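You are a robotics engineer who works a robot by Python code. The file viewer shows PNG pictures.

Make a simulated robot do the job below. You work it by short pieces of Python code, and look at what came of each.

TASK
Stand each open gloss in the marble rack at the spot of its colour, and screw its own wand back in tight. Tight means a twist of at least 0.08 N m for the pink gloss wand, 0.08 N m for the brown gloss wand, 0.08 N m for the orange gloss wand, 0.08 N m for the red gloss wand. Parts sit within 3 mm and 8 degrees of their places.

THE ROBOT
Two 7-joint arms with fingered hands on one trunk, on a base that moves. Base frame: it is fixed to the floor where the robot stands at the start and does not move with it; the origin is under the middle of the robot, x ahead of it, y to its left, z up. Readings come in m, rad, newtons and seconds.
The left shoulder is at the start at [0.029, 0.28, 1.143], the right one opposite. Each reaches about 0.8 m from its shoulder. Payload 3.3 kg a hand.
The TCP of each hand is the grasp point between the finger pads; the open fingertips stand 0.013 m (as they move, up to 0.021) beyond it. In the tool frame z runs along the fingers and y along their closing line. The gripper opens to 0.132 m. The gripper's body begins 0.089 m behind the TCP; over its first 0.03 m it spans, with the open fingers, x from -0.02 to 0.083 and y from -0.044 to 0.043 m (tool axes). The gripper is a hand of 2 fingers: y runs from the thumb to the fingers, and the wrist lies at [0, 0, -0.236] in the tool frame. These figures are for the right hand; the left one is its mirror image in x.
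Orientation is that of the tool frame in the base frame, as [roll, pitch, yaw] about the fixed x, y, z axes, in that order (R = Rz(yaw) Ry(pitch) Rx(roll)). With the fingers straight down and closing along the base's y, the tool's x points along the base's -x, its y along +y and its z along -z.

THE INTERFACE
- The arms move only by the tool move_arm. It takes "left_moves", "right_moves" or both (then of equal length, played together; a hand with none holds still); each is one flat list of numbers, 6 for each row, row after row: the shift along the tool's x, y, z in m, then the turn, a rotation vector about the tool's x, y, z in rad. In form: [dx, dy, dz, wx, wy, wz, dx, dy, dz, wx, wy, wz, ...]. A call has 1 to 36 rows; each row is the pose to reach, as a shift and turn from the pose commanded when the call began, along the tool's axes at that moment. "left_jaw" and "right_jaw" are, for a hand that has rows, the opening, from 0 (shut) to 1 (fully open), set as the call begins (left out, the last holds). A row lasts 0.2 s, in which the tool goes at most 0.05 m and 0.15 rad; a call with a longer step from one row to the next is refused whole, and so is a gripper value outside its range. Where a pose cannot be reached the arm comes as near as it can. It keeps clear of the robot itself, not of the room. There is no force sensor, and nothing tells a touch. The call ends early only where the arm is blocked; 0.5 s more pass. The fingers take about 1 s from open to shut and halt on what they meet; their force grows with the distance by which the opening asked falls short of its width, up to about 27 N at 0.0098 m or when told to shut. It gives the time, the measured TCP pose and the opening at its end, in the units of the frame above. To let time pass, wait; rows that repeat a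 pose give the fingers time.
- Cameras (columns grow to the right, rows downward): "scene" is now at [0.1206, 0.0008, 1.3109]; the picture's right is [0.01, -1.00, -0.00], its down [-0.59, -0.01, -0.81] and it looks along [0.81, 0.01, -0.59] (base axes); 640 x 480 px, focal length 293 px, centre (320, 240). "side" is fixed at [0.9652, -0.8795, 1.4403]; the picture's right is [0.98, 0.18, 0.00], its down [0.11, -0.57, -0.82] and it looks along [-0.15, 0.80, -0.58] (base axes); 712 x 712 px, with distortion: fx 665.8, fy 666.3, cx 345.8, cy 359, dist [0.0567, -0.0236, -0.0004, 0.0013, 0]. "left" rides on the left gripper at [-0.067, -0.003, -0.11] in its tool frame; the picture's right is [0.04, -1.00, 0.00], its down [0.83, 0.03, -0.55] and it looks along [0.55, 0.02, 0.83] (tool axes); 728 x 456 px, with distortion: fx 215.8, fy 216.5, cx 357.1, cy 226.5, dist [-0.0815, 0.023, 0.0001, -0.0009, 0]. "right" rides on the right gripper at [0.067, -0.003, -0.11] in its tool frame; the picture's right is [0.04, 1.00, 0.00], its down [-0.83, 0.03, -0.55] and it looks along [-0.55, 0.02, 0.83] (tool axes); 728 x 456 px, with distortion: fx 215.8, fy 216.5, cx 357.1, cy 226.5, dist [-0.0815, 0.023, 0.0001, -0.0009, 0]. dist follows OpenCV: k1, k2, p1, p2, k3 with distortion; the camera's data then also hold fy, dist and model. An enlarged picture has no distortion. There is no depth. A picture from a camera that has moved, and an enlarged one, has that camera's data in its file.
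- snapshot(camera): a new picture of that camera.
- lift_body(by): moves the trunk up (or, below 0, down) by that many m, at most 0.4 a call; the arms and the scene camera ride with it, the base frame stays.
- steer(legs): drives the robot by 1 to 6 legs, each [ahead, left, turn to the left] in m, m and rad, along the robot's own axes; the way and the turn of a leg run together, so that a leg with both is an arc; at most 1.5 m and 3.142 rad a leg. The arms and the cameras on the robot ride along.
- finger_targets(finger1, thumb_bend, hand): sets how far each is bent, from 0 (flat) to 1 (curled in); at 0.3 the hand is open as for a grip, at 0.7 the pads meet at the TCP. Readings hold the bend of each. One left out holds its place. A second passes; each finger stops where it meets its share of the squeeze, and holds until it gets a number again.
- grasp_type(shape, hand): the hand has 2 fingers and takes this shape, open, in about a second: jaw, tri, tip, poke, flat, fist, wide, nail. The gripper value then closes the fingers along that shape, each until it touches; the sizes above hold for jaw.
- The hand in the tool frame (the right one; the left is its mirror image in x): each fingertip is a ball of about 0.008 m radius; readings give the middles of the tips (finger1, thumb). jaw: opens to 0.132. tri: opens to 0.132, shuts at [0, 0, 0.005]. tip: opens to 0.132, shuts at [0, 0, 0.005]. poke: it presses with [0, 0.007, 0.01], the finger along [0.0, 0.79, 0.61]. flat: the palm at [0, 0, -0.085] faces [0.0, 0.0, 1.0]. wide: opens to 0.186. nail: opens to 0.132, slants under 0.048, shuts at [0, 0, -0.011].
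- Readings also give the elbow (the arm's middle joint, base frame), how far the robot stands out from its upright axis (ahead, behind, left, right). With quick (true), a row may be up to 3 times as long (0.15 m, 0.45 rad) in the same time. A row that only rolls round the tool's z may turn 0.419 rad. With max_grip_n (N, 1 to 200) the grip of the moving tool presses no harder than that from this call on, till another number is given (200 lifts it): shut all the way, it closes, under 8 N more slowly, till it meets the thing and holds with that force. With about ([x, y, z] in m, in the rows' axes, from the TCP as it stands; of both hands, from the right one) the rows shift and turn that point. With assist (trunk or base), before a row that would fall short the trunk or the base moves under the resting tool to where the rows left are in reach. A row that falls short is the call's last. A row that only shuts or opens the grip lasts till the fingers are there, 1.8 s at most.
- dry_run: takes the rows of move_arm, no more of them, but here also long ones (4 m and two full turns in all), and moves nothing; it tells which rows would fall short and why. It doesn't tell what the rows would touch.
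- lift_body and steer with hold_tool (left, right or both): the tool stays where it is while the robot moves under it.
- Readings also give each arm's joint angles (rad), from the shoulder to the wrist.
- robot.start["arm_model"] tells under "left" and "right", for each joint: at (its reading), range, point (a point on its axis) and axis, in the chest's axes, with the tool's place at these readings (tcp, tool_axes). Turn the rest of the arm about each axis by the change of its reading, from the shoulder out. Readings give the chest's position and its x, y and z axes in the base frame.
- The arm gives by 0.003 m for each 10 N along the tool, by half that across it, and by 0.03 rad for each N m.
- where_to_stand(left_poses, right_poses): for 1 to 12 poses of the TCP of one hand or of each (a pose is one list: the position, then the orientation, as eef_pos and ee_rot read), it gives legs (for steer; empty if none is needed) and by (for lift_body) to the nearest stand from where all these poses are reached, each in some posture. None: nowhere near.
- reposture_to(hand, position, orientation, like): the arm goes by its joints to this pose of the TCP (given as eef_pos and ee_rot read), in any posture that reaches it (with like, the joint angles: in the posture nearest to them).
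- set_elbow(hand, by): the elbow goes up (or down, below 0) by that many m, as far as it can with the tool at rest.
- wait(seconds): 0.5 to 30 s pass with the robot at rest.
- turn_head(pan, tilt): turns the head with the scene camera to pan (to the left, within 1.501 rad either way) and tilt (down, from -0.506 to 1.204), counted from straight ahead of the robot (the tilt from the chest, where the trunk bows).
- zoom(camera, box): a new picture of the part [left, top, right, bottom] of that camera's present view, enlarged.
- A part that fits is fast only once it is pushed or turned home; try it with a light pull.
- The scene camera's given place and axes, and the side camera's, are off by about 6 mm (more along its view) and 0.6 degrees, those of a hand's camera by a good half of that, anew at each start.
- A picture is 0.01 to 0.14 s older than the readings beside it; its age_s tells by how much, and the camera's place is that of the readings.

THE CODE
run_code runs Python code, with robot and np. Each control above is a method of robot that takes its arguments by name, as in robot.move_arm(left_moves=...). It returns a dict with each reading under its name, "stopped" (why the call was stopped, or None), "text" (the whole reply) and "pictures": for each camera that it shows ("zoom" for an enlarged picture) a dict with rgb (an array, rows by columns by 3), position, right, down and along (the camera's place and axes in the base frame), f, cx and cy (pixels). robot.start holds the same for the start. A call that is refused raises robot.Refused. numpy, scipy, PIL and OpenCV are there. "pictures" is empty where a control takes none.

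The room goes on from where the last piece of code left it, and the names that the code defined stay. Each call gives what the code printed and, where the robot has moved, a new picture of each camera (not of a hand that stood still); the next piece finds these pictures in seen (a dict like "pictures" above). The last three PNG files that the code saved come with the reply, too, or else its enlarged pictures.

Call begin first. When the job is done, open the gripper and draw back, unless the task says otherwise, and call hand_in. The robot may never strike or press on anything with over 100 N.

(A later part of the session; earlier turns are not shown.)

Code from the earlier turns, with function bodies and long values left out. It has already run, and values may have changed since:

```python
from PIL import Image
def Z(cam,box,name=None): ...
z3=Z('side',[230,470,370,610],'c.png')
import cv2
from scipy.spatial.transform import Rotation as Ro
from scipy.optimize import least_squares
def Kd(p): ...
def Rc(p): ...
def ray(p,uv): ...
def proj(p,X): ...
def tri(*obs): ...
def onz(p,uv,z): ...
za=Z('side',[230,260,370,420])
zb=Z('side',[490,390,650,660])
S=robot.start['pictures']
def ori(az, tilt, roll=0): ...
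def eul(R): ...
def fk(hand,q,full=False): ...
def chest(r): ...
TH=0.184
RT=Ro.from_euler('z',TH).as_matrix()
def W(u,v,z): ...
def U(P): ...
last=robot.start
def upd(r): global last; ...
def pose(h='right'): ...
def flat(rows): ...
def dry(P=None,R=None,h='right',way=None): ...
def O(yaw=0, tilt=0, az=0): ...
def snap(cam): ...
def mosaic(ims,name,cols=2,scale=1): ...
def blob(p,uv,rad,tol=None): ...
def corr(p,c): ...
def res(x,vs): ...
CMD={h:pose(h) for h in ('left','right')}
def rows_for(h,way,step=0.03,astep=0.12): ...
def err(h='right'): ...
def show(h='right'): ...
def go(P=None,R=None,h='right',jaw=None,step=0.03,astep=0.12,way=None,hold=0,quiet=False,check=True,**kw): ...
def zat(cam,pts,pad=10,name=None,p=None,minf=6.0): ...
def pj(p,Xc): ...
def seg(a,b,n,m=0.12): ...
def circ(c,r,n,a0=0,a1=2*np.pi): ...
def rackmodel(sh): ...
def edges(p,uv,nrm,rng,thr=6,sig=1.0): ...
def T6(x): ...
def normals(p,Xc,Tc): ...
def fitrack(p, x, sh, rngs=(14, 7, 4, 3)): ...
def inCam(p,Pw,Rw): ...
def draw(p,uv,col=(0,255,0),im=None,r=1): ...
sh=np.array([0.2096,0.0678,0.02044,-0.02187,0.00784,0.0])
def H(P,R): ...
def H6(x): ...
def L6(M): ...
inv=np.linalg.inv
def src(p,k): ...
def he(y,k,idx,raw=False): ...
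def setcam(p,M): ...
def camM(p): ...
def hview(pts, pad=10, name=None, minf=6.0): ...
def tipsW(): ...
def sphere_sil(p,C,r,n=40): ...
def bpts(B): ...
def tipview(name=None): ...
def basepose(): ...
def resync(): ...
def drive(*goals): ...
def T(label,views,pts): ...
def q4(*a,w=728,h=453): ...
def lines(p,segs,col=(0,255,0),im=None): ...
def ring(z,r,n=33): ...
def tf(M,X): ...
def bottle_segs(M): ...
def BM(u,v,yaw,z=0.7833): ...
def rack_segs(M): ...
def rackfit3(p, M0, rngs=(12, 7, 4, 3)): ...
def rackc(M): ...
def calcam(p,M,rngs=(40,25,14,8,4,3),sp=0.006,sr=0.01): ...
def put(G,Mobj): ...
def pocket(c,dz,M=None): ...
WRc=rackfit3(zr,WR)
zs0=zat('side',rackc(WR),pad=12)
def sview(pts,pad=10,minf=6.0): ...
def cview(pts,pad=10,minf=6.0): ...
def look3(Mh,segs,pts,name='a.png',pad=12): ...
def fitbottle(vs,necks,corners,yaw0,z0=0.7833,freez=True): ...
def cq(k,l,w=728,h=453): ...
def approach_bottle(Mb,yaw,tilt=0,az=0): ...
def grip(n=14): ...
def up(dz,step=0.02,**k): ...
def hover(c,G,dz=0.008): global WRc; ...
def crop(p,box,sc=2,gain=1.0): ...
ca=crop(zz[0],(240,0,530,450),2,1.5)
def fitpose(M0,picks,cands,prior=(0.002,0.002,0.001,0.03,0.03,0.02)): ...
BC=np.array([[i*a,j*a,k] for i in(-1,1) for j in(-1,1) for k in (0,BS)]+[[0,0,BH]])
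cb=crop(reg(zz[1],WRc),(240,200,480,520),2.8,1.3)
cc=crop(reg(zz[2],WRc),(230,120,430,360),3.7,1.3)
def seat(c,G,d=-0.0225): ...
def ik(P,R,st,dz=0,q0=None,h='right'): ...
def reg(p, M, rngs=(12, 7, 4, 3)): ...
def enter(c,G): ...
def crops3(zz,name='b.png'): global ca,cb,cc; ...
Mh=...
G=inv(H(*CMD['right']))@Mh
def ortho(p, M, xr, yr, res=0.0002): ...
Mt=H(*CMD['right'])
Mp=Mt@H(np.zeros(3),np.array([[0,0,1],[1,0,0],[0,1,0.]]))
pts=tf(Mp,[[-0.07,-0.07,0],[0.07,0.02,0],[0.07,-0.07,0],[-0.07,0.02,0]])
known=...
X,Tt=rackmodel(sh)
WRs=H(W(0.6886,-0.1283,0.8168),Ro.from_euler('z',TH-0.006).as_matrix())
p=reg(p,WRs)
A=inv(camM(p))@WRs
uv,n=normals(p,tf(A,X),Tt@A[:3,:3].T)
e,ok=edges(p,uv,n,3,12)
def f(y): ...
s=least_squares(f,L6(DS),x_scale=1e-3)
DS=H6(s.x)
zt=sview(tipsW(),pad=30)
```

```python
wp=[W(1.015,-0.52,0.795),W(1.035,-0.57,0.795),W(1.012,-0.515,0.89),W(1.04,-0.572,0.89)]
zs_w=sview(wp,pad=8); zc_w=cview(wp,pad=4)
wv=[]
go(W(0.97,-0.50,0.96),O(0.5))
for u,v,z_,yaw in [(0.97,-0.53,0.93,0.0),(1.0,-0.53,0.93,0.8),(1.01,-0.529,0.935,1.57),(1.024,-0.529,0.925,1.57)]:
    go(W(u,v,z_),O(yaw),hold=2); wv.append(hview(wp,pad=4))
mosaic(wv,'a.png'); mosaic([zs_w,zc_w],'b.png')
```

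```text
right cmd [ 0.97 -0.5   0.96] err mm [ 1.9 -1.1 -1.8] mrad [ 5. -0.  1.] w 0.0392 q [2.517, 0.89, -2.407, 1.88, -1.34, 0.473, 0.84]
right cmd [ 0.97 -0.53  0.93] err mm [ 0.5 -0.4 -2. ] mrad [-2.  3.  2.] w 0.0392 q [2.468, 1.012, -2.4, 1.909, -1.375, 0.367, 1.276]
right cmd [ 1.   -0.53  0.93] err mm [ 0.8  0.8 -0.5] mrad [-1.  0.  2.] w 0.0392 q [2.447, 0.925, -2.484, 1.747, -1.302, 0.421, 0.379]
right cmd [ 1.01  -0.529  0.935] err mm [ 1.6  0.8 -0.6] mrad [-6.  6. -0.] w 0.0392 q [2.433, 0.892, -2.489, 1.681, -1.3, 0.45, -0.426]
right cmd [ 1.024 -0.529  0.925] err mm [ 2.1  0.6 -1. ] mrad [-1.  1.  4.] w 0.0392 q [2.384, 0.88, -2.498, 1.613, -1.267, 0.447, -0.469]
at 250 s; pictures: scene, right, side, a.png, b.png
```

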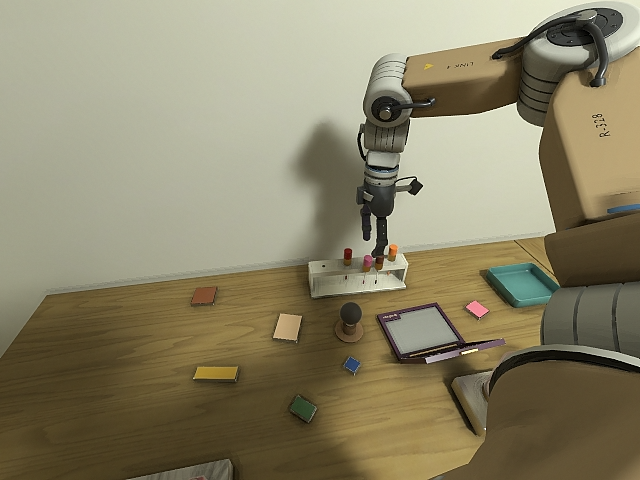

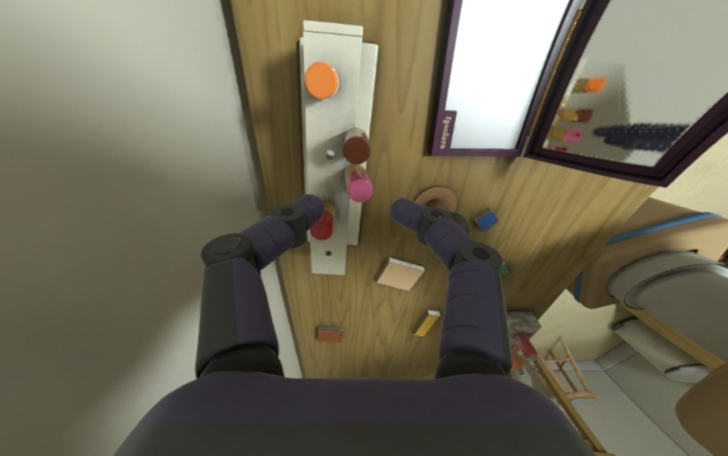

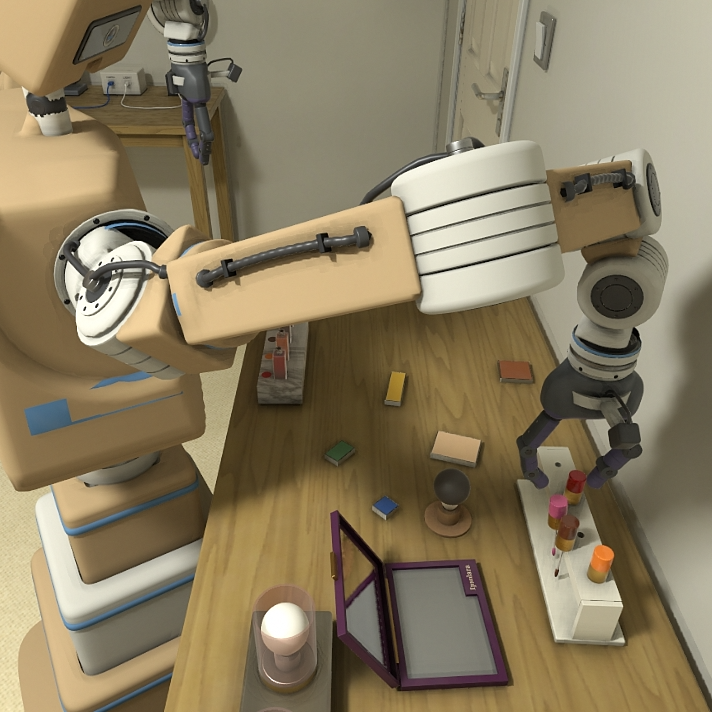

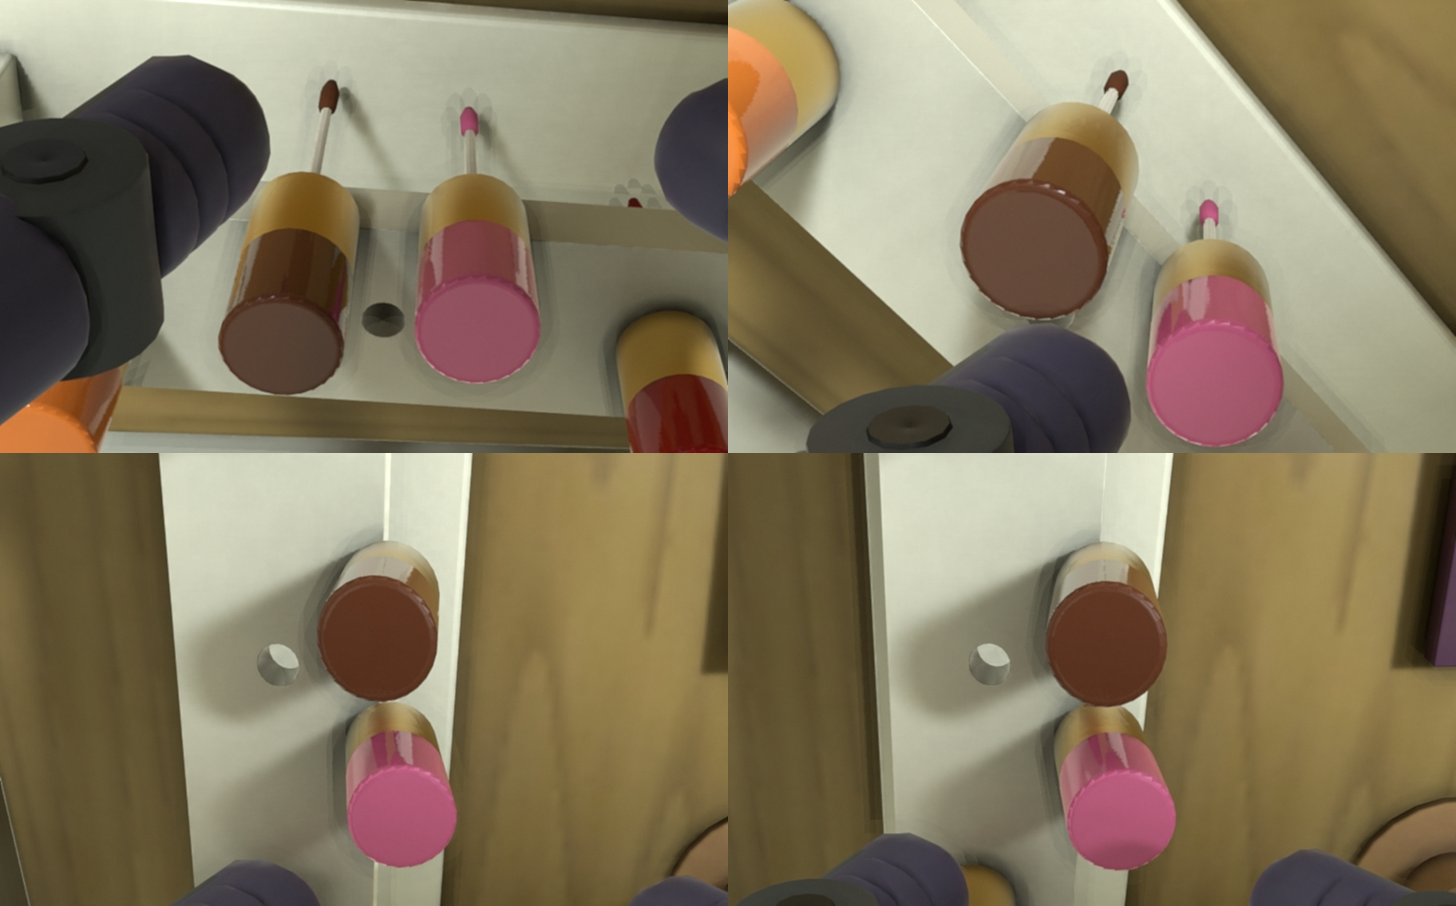

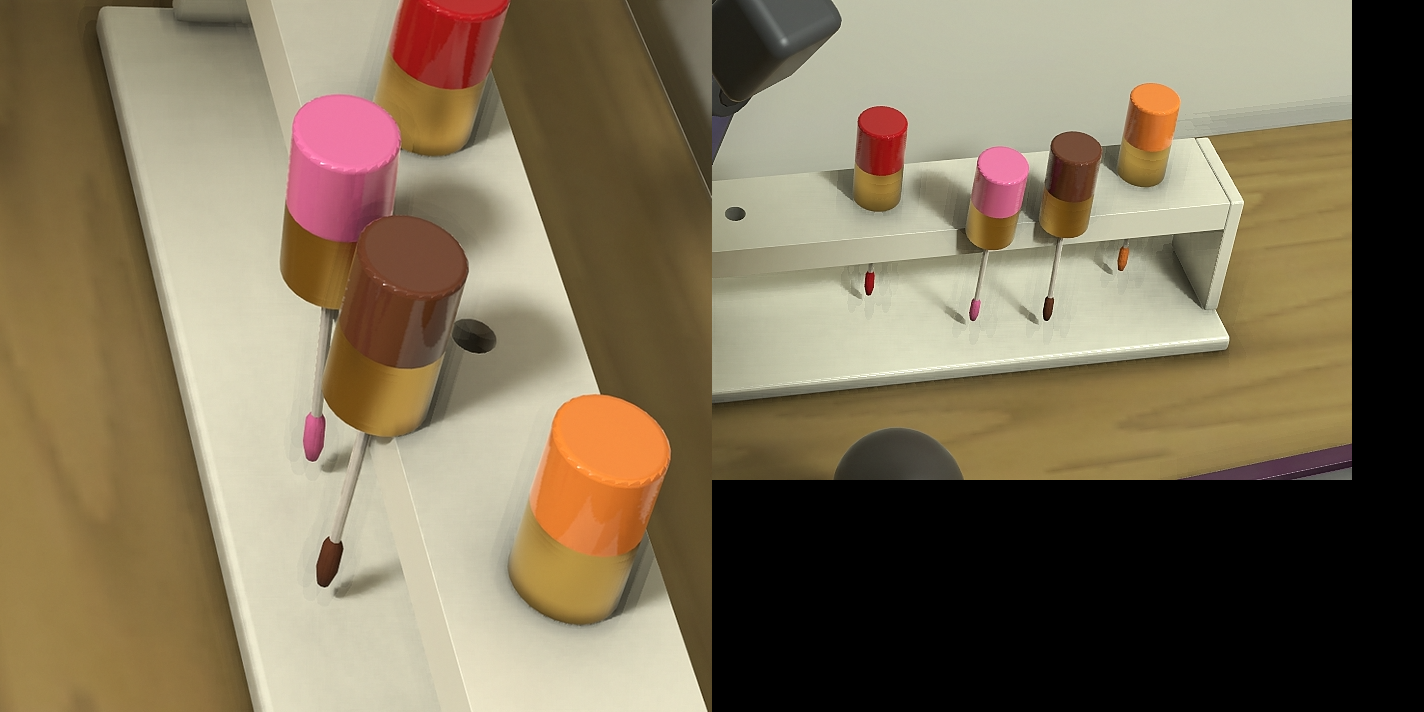

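```python
allw=wv+[zs_w,zc_w]
ptop=T('pink top',wv,q4((477.5,328),(1215,382),(402,815),(1121,818)))
btop=T('brown top',wv,q4((281.5,343),(1034,248),(378,638),(1106.5,643)))
T('pink top sc',[zs_w,zc_w],[(346,134),(1003-712,165)]);T('brown top sc',[zs_w,zc_w],[(413,256),(1076-712,149)])
T('orange top sc',[zs_w,zc_w],[(611,440),(1155-712,99)])
ptip=T('pink tip',[wv[0],wv[1],zs_w],[(469,108),(1209-728,202),(313,460)])
btip=T('brown tip',[wv[0],wv[1],zs_w],[(332,81),(1120-728,72),(324,585)])
print(np.linalg.norm(ptop-ptip),np.linalg.norm(btop-btip),U(ptop-ptip)/np.linalg.norm(ptop-ptip),U(btop-btip)/np.linalg.norm(btop-btip))
print('dia',np.linalg.norm(onz(wv[3],(1046-728,643-453),btop[2])-onz(wv[3],(1167-728,643-453),btop[2])))
WRAD,WCAP,WLEN=0.0095,0.038,0.093
def WM(top,tip=None):
    z=np.array([0,0,1.]) if tip is None else (top-tip)/np.linalg.norm(top-tip)
    ax=np.cross([0,0,1.],z); s_=np.linalg.norm(ax); R=np.eye(3) if s_<1e-9 else Ro.from_rotvec(ax/s_*np.arcsin(s_)).as_matrix()
    return H(top,R@RT)
def wand_segs(M): return [tf(M,x) for x in (ring(0,WRAD),ring(-WCAP,WRAD),np.array([[0,0,-WCAP],[0,0,-WLEN]]),ring(-WLEN,0.0007))]
Mpw=WM(ptop,ptip); Mbw=WM(btop,btip)
mosaic([lines(p,wand_segs(Mpw)+wand_segs(Mbw)) for p in allw],'a.png',3,0.8)
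```

```text
pink top [ 1.0221 -0.5266  0.8862] [1.23 0.76 0.37 0.29]
brown top [ 1.0258 -0.5564  0.8867] [1.2  0.89 0.32 0.3 ]
pink top sc [ 1.0235 -0.5287  0.8878] [0.2 0.2]
brown top sc [ 1.0274 -0.5581  0.8882] [0.13 0.13]
orange top sc [ 1.0498 -0.5983  0.8885] [0.01 0.01]
pink tip [ 1.0342 -0.526   0.792 ] [0.52 1.34 1.24]
brown tip [ 1.0285 -0.5559  0.7928] [0.69 1.41 1.3 ]
0.09494623774834425 0.09394567684878637 [-0.1276 -0.006   0.9918] [-0.0296 -0.0045  0.9996]
dia 0.018896077189269295
at 250 s; pictures: a.png
```

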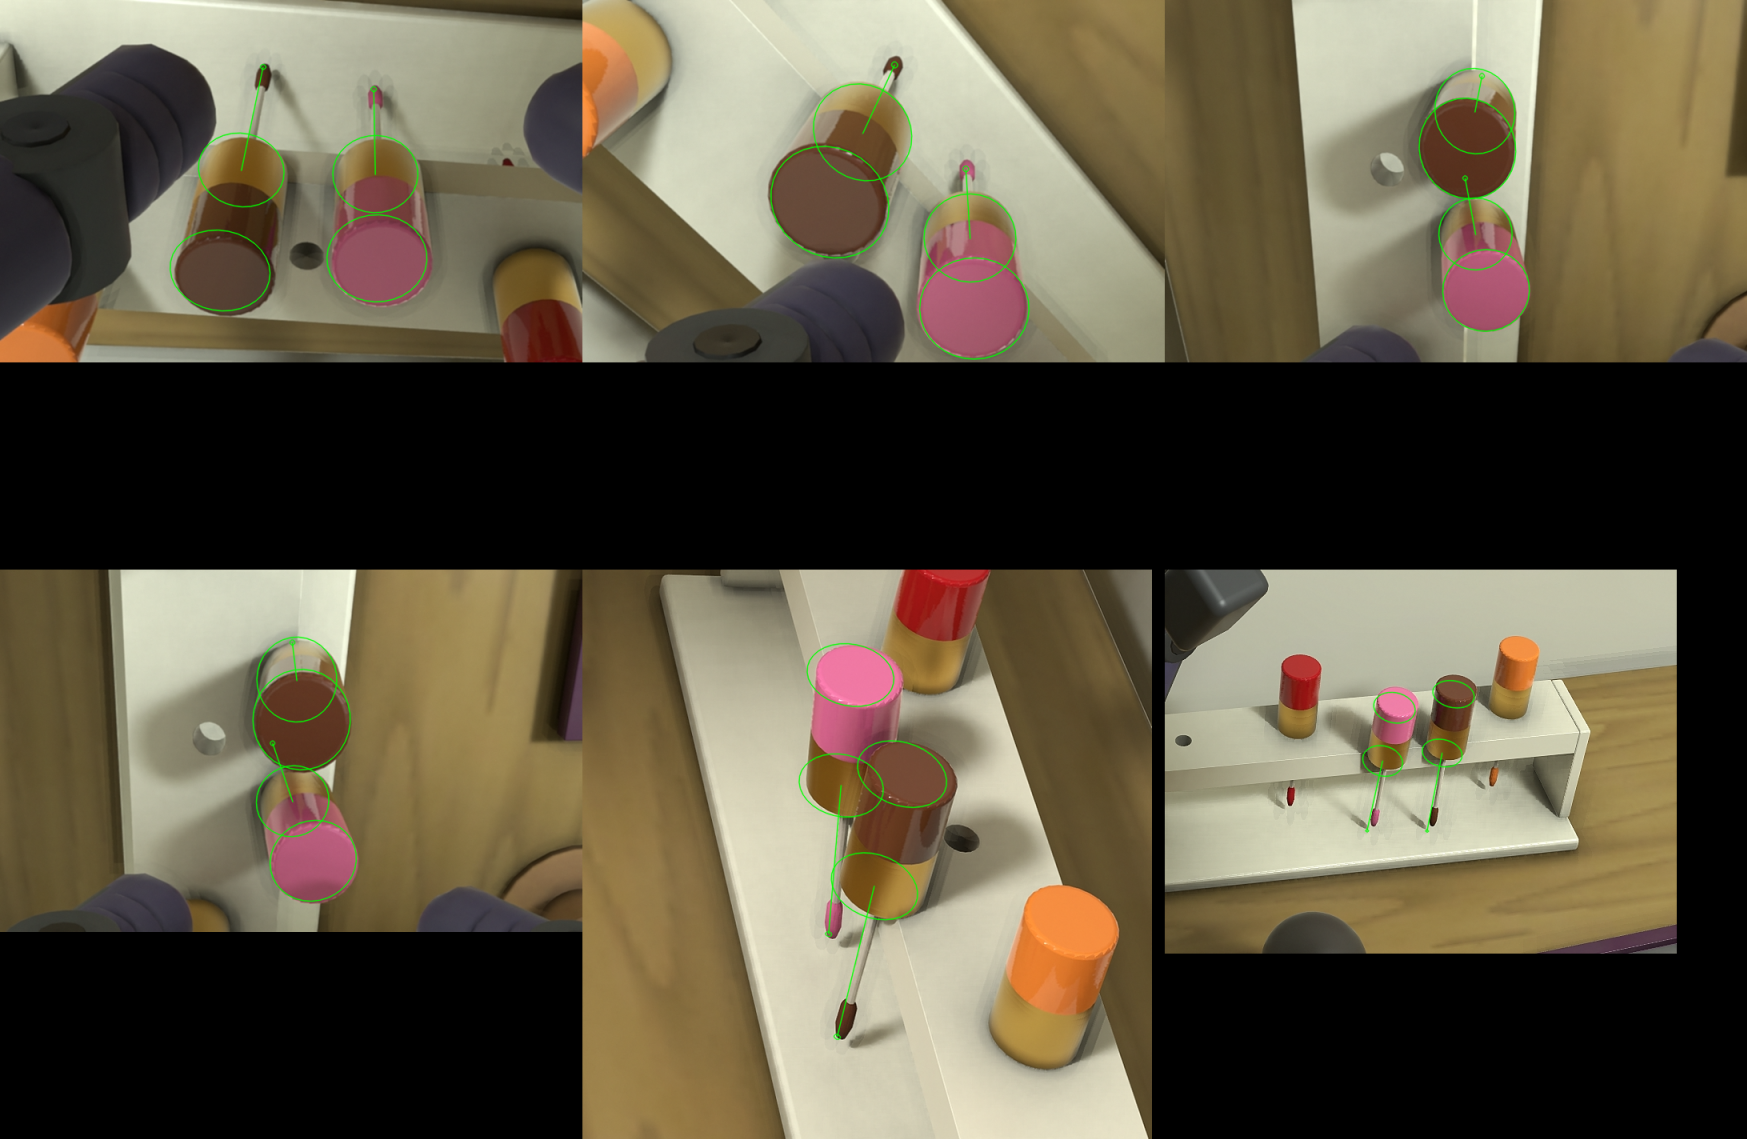

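```python
a_=T('pt',[zs_w,zc_w],[(346,134),(1003-712,165)]); b_=T('ptip',[zs_w,zc_w],[(313,460),(973-712,320)]); print(U(a_-b_),np.linalg.norm(a_-b_))
a2=T('bt',[zs_w,zc_w],[(413,256),(1076-712,149)]); b2=T('btip',[zs_w,zc_w],[(324,585),(1047-712,320)]); print(U(a2-b2),np.linalg.norm(a2-b2))
WS=np.array([0.0094,0.0205,0.037])  # radius, colour line, cap length
def capmodel(p,M,ws=None):
    r,hb,lc=WS if ws is None else ws
    c=tf(inv(M),p['position'])[0]; az=np.arctan2(c[1],c[0]); al=np.arccos(min(1,r/np.hypot(c[0],c[1])))
    parts=[circ((0,0,-0.0004),r-0.0002,24,az+al+0.15,az+2*np.pi-al-0.1),circ((0,0,-hb),r,12,az-al*0.8,az+al*0.9),circ((0,0,-lc),r,14,az-al*0.85,az+al*0.95)]
    for s_ in(-1,1):
        d=r*np.array([np.cos(az+s_*al),np.sin(az+s_*al),0]); parts.append(seg(d,d-[0,0,lc],12,0.06))
    return np.vstack([a for a,b in parts]),np.vstack([b for a,b in parts])
def fitcap(ps,M0,prior=(0.003,0.003,0.002,0.03,0.03),rngs=(14,8,5,3),shape=False,extra=[]):
    y=np.zeros(8); Mof=lambda y:M0@H6(np.r_[y[:5],0])
    for rng in rngs:
        E=[]
        for p in ps:
            X,Tt=capmodel(p,Mof(y),WS+y[5:]); A=inv(camM(p))@Mof(y); uv,n=normals(p,tf(A,X),Tt@A[:3,:3].T); e,ok=edges(p,uv,n,rng,5); E.append((e,n,ok))
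        def f(y):
            o=[]
            for p,(e,n,ok) in zip(ps,E):
                X,_=capmodel(p,Mof(y),WS+y[5:]); o+=list(((pj(p,tf(inv(camM(p))@Mof(y),X))-e)*n).sum(1)[ok])
            for p,P,uv in extra: o+=list(np.repeat(proj(p,tf(Mof(y),P))-uv,4))
            return np.r_[o,y[:5]/np.array(prior),y[5:]/(0.002 if shape else 1e-6)]
        s=least_squares(f,y,loss='soft_l1' if rng>6 else 'cauchy',f_scale=max(0.7,rng/6),x_scale=1e-3); y=s.x
    print('cap fit',(y*1000).round(2),'res',np.median(np.abs(s.fun)).round(2)); return Mof(y)
def drawcap(p,M):
    im=draw(p,proj(p,tf(M,capmodel(p,M)[0])),r=1.2); return draw(p,proj(p,tf(M,[[0,0,-WLEN],[0,0,0]])),im=im,r=2,col=(0,255,255))
WLEN=0.092
Mw=WM(ptop,ptop-(a_-b_))
def Rfor(M,yaw): return M[:3,:3]@RT.T@O(yaw)
def wpts(M): return tf(M,[[0,0,0.004],[0,0,-WLEN]])
go(tf(Mw,[0,0,0.03])[0],Rfor(Mw,1.57),jaw=0.27,step=0.01,hold=5)
h1=hview(wpts(Mw),pad=14)
go(tf(Mw,[0,0,0.018])[0],step=0.006,hold=2)
h2=hview(wpts(Mw),pad=14)
M1=fitcap([h1,h2],Mw,shape=True)
print(L6(inv(H(*CMD['right']))@M1)[:3]*1000)
mosaic([drawcap(h1,M1),drawcap(h2,M1)],'a.png')
```

```text
pt [ 1.0235 -0.5287  0.8878] [0.2 0.2]
ptip [ 1.0338 -0.5294  0.7968] [0.09 0.09]
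[-0.0103  0.0007  0.091 ] 0.09161483919703968
bt [ 1.0274 -0.5581  0.8882] [0.13 0.13]
btip [ 1.0283 -0.5587  0.797 ] [0.01 0.01]
[-0.001   0.0006  0.0912] 0.09122049228664919
right cmd [ 1.0187 -0.5264  0.916 ] err mm [1.2 0.4 0.4] mrad [-3.  1. -2.] w 0.0341 q [2.398, 0.96, -2.431, 1.801, -1.272, 0.257, -0.335]
right cmd [ 1.0201 -0.5265  0.9041] err mm [ 0.3  0.2 -2.1] mrad [-3.  1. -2.] w 0.0341 q [2.367, 0.967, -2.433, 1.799, -1.248, 0.232, -0.335]
cap fit [ 0.05 -5.17 10.33 29.75  7.27 -0.44 -2.43 -0.23] res 0.54
[ 5.1699 -0.0556  7.6731]
at 253 s; pictures: scene, right, side, a.png
```

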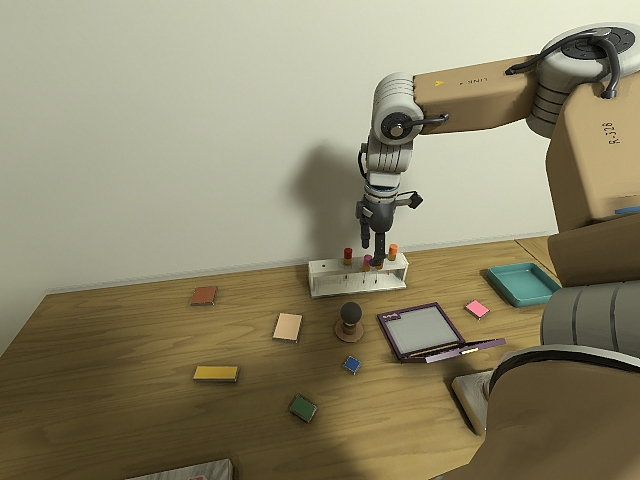

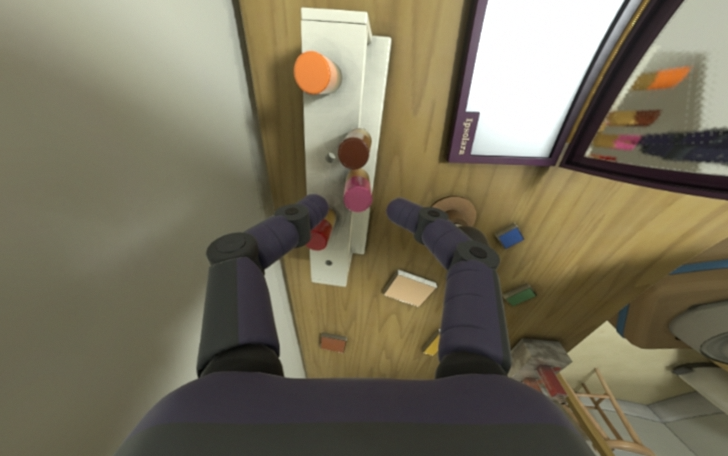

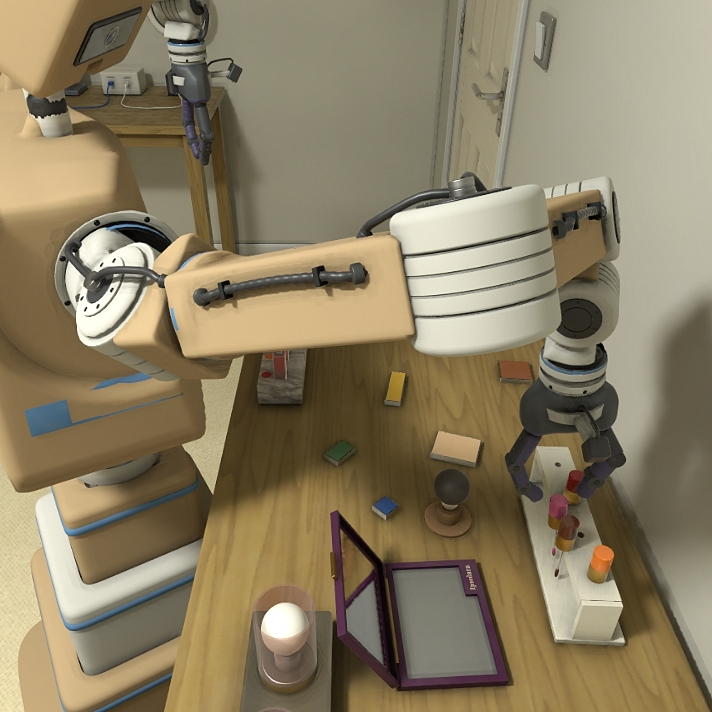

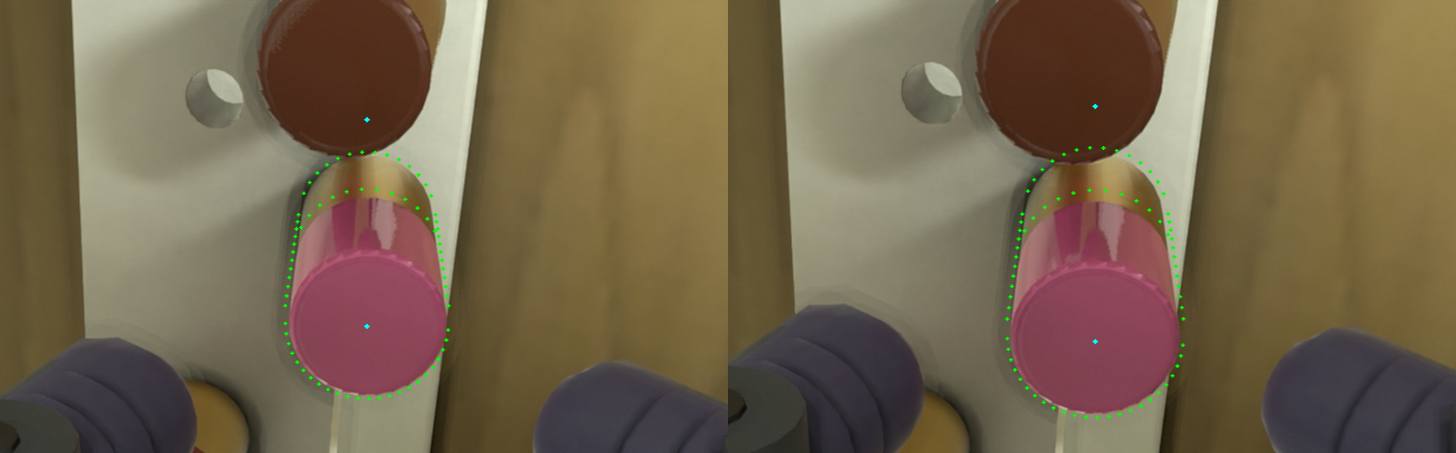

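```python
def fitcap(ps,M0,prior=(0.003,0.003,0.002,0.03,0.03),rngs=(14,8,5,3),shape=False,extra=[]):
    global lastshape
    y=np.zeros(8); Mof=lambda y:M0@H6(np.r_[y[:5],0])
    for rng in rngs:
        E=[]
        for p in ps:
            X,Tt=capmodel(p,Mof(y),WS+y[5:]); A=inv(camM(p))@Mof(y); uv,n=normals(p,tf(A,X),Tt@A[:3,:3].T); e,ok=edges(p,uv,n,rng,5); E.append((e,n,ok))
        def f(y):
            o=[]
            for p,(e,n,ok) in zip(ps,E):
                X,_=capmodel(p,Mof(y),WS+y[5:]); o+=list(((pj(p,tf(inv(camM(p))@Mof(y),X))-e)*n).sum(1)[ok])
            for p,P,uv in extra: o+=list(np.repeat(proj(p,tf(Mof(y),P))-uv,4))
            return np.array(o)
        fs=max(0.7,rng/6)
        for it in range(4):
            w=1/np.sqrt(1+(f(y)/fs)**2)
            y=least_squares(lambda y:np.r_[f(y)*w,2*y[:5]/np.array(prior),y[5:]/(0.002 if shape else 1e-6)],y,x_scale=1e-3,max_nfev=5).x
    lastshape=WS+y[5:]
    print('cap fit',(y*1000).round(2),'res',np.median(np.abs(f(y))).round(2)); return Mof(y)
Mo=fitcap([zs_w,zc_w],WM(W(1.0498,-0.5983,0.8885)),shape=True); s1=lastshape
Mb_=fitcap([zs_w,zc_w],WM(a2,b2),shape=True); s2_=lastshape
Mp_=fitcap([zs_w,zc_w],WM(a_,b_),shape=True); print(s1,s2_,lastshape)
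WS=(s1+s2_)/2
M1=fitcap([h2],Mw,prior=(0.003,0.003,0.001,0.01,0.01))
print(L6(inv(H(*CMD['right']))@M1)[:3]*1000)
pts=np.vstack([tipsW(),tf(Mw,[0,0,-0.04])])
ims=[drawcap(h2,M1)]
for z in (sview(pts),cview(pts)):
    im=drawcap(z,M1); ims.append(draw(z,proj(z,np.vstack([sphere_sil(z,c,0.008) for c in tipsW()])),im=im,col=(255,255,0)))
mosaic(ims,'a.png',3,0.88)
```

```text
cap fit [ 0.11  0.04  1.06 -1.1  -0.37 -0.03 -0.92  1.09] res 0.3
cap fit [ 0.02 -0.07  1.01  4.28  2.42  0.   -1.02  0.8 ] res 0.38
cap fit [-0.04  0.11  0.82  4.79  2.01  0.05 -1.15  0.69] res 0.39
[0.0094 0.0196 0.0381] [0.0094 0.0195 0.0378] [0.0094 0.0194 0.0377]
cap fit [-0.12 -0.3   1.2   1.43  3.22  0.    0.   -0.  ] res 0.76
[ 0.3012  0.1148 16.801 ]
at 253 s; pictures: a.png
```

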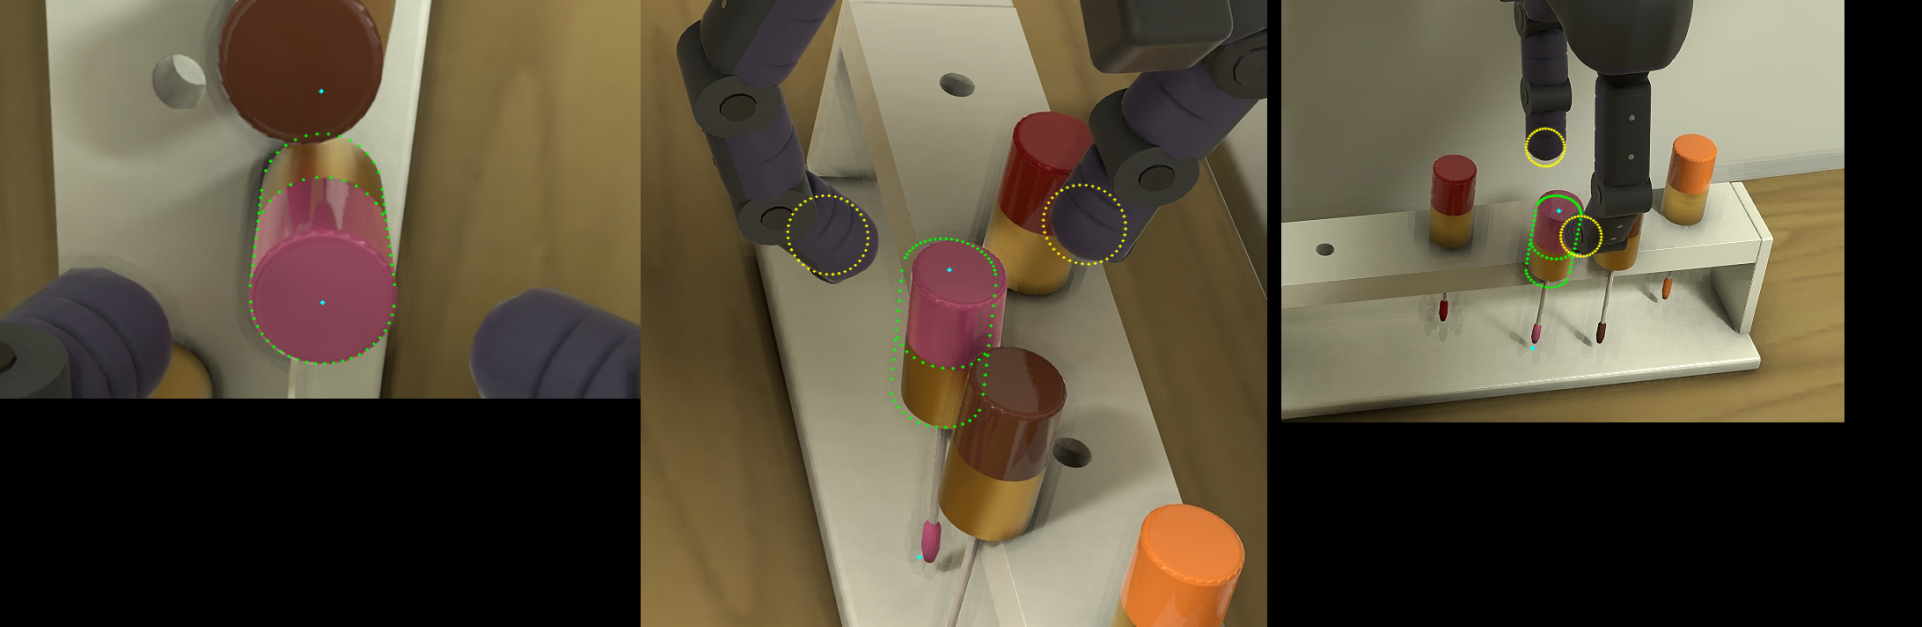

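```python
WLEN=0.0925
Mw=M1
def tool_on(M,d): return tf(M,[0,0,0.005-d])[0]
go(tool_on(Mw,0.009),step=0.005,hold=2)
h3=hview(wpts(Mw),pad=14); M1=fitcap([h3],Mw,prior=(0.003,0.003,0.0005,0.01,0.01))
print(L6(inv(H(*CMD['right']))@M1)[:3]*1000,last['right_fingertips'])
pts=np.vstack([tipsW(),tf(Mw,[0,0,-0.04])])
mosaic([drawcap(h3,M1),sview(pts),cview(pts)],'a.png',3,0.88)
```

```text
right cmd [ 1.0223 -0.5269  0.8834] err mm [ 1.8  0.8 -1.7] mrad [-3.  1. -2.] w 0.0341 q [2.244, 1.004, -2.337, 1.777, -1.264, 0.162, -0.356]
cap fit [-0.79  0.37  0.4   0.24 -5.22  0.    0.   -0.  ] res 0.59
[-0.3609  0.7751 -4.4063] [[-0.0002, 0.0257, 0.0042], [0.001, -0.0263, 0.0055]]
at 254 s; pictures: scene, right, side, a.png
```

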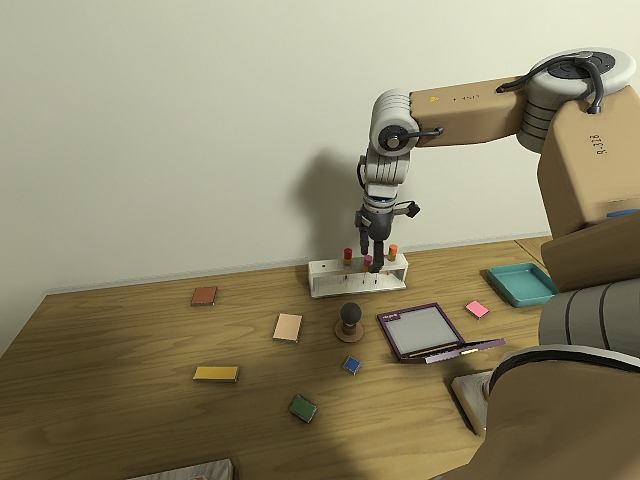

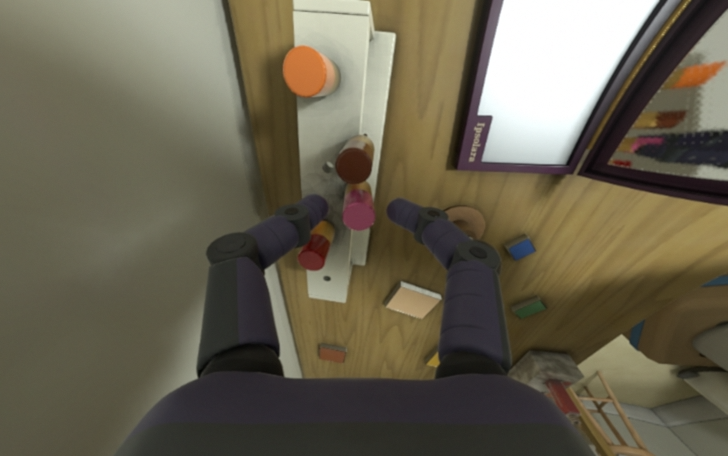

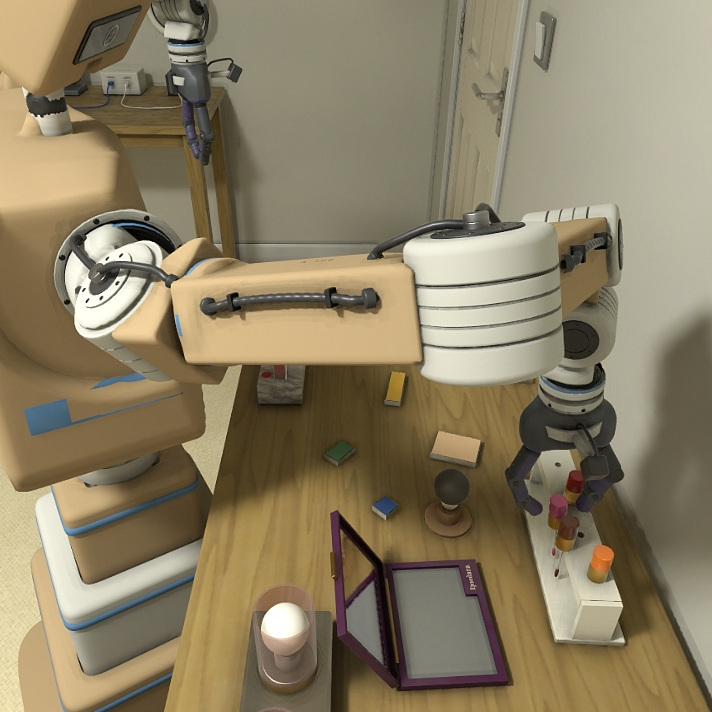

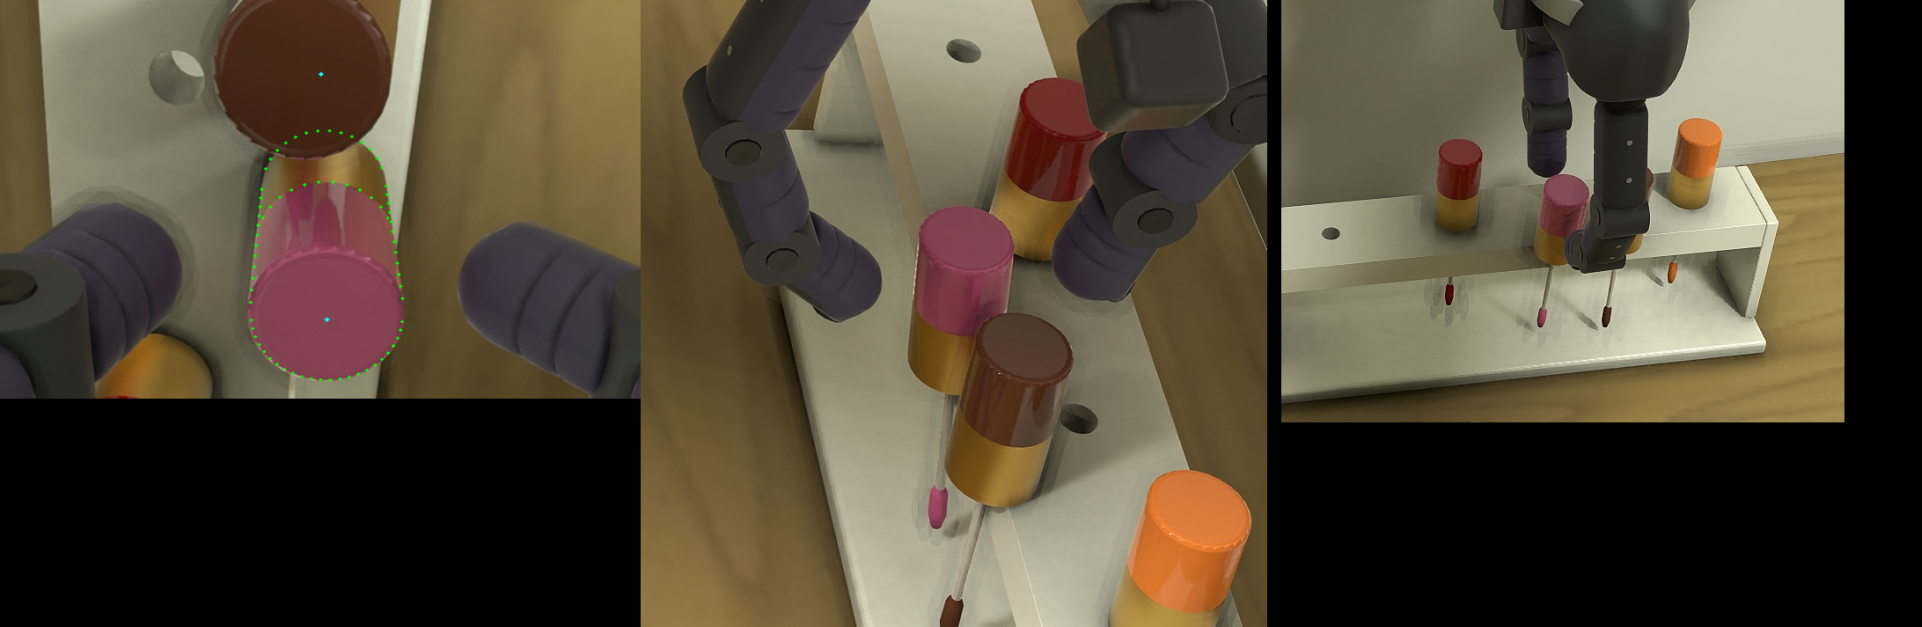

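```python
P,R=CMD['right']; go(P+R@[-0.0002,0.0004,0],hold=1)
go(jaw=0.0,max_grip_n=4); upd(robot.wait(seconds=1.0)); print(last['right_gripper_width'],last['right_fingertips'])
h4=hview(wpts(Mw),pad=14); M2=fitcap([h4],M1,prior=(0.003,0.003,0.0005,0.02,0.02))
print(L6(inv(H(*CMD['right']))@M2)[:3]*1000)
mosaic([drawcap(h4,M2),sview(pts),cview(pts)],'a.png',3,0.88)
```

```text
right cmd [ 1.0219 -0.5267  0.8833] err mm [ 2.3  0.6 -1.6] mrad [-3.  1. -2.] w 0.0341 q [2.244, 1.004, -2.337, 1.777, -1.264, 0.162, -0.356]
right cmd [ 1.0219 -0.5267  0.8833] err mm [ 2.3  0.6 -1.6] mrad [-3.  1. -2.] w 0.0154 q [2.244, 1.004, -2.337, 1.777, -1.264, 0.162, -0.356]
0.0143 [[-0.0005, 0.0178, 0.0049], [-0.0001, -0.0143, 0.0049]]
cap fit [ -1.93   0.12   0.34  -4.4  -24.56   0.     0.    -0.  ] res 0.71
[-0.28    2.3013 -4.7386]
at 257 s; pictures: scene, right, side, a.png
```

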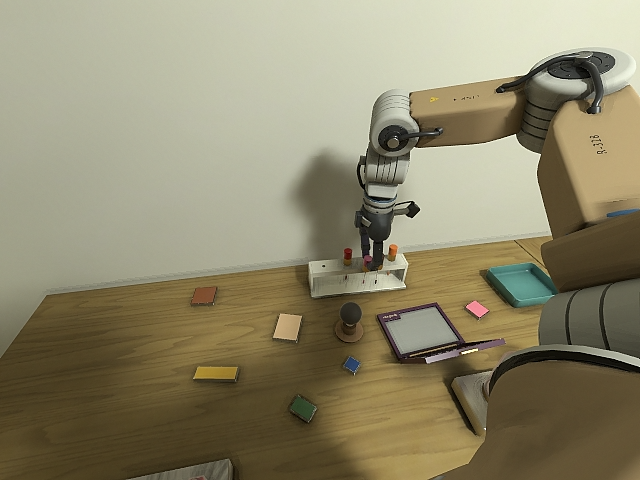

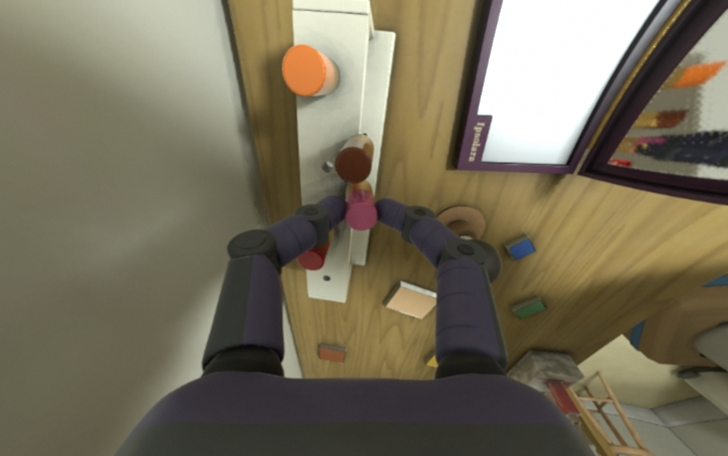

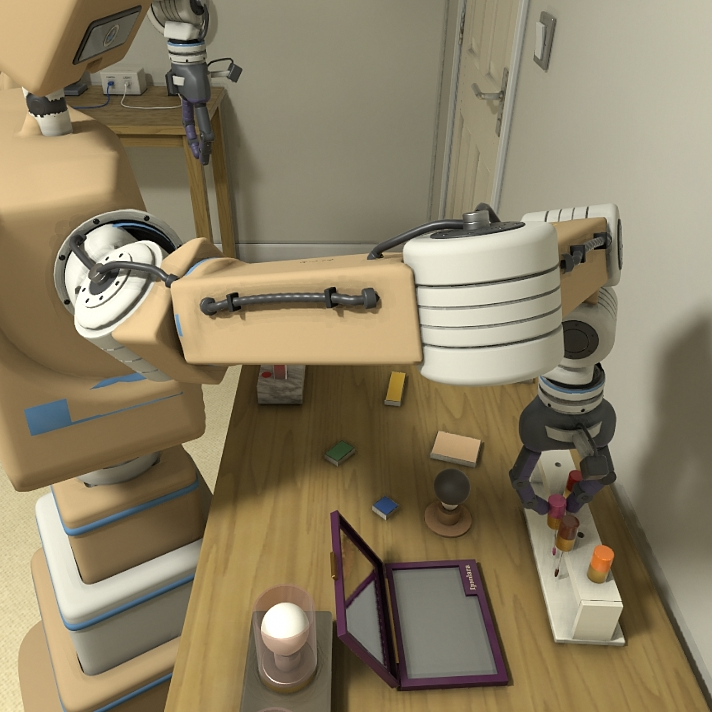

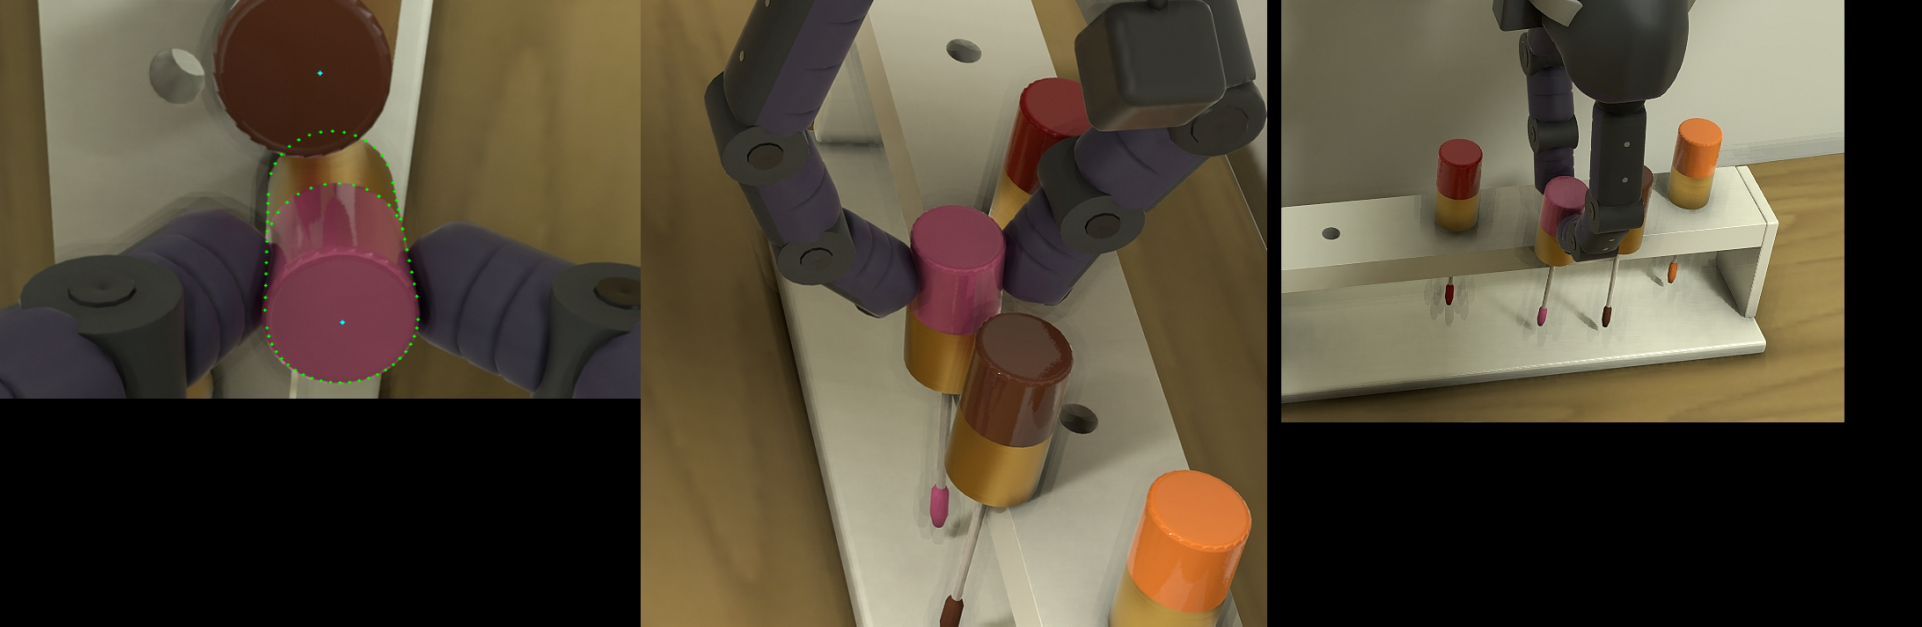

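```python
G=inv(H(*CMD['right']))@M2
P,R=CMD['right']
go(way=[(P+W(-0.006,0.0005,0.003),R),(P+W(-0.022,0.003,0.015),R)],step=0.003)
go(jaw=0.0,max_grip_n=10); upd(robot.wait(seconds=0.5)); print(last['right_gripper_width'],last['right_fingertips'])
go(P+W(-0.035,0.01,0.07),O(1.57),step=0.015,hold=2)
Mh=H(*CMD['right'])@G
h5=hview(wpts(Mh),pad=14); M3=fitcap([h5],Mh,prior=(0.003,0.003,0.001,0.03,0.03))
print(L6(inv(H(*CMD['right']))@M3)[:3]*1000,(inv(H(*CMD['right']))@M3)[:3,2])
pts=wpts(Mh)
mosaic([drawcap(z,M3) for z in (h5,sview(pts),cview(pts))],'a.png',3,0.88)
```

```text
right cmd [ 0.9999 -0.5237  0.8983] err mm [1.6 0.3 0.1] mrad [-1. -1. -2.] w 0.0143 q [2.306, 1.033, -2.307, 1.897, -1.326, 0.164, -0.274]
right cmd [ 0.9999 -0.5237  0.8983] err mm [ 1.7  0.3 -0.1] mrad [-3.  1. -2.] w 0.0144 q [2.304, 1.033, -2.307, 1.895, -1.326, 0.166, -0.274]
0.0145 [[-0.0005, 0.0178, 0.0049], [0.0002, -0.0126, 0.0052]]
right cmd [ 0.9869 -0.5167  0.9533] err mm [ 1.3 -0.  -0. ] mrad [1. 1. 2.] w 0.0145 q [2.454, 0.932, -2.358, 1.785, -1.408, 0.436, -0.351]
cap fit [ 0.31 -0.54  1.33  5.99  5.37  0.    0.   -0.  ] res 0.57
[ 0.2581  2.0249 -6.0796] [ 0.0033  0.0212 -0.9998]
at 262 s; pictures: scene, right, side, a.png
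```

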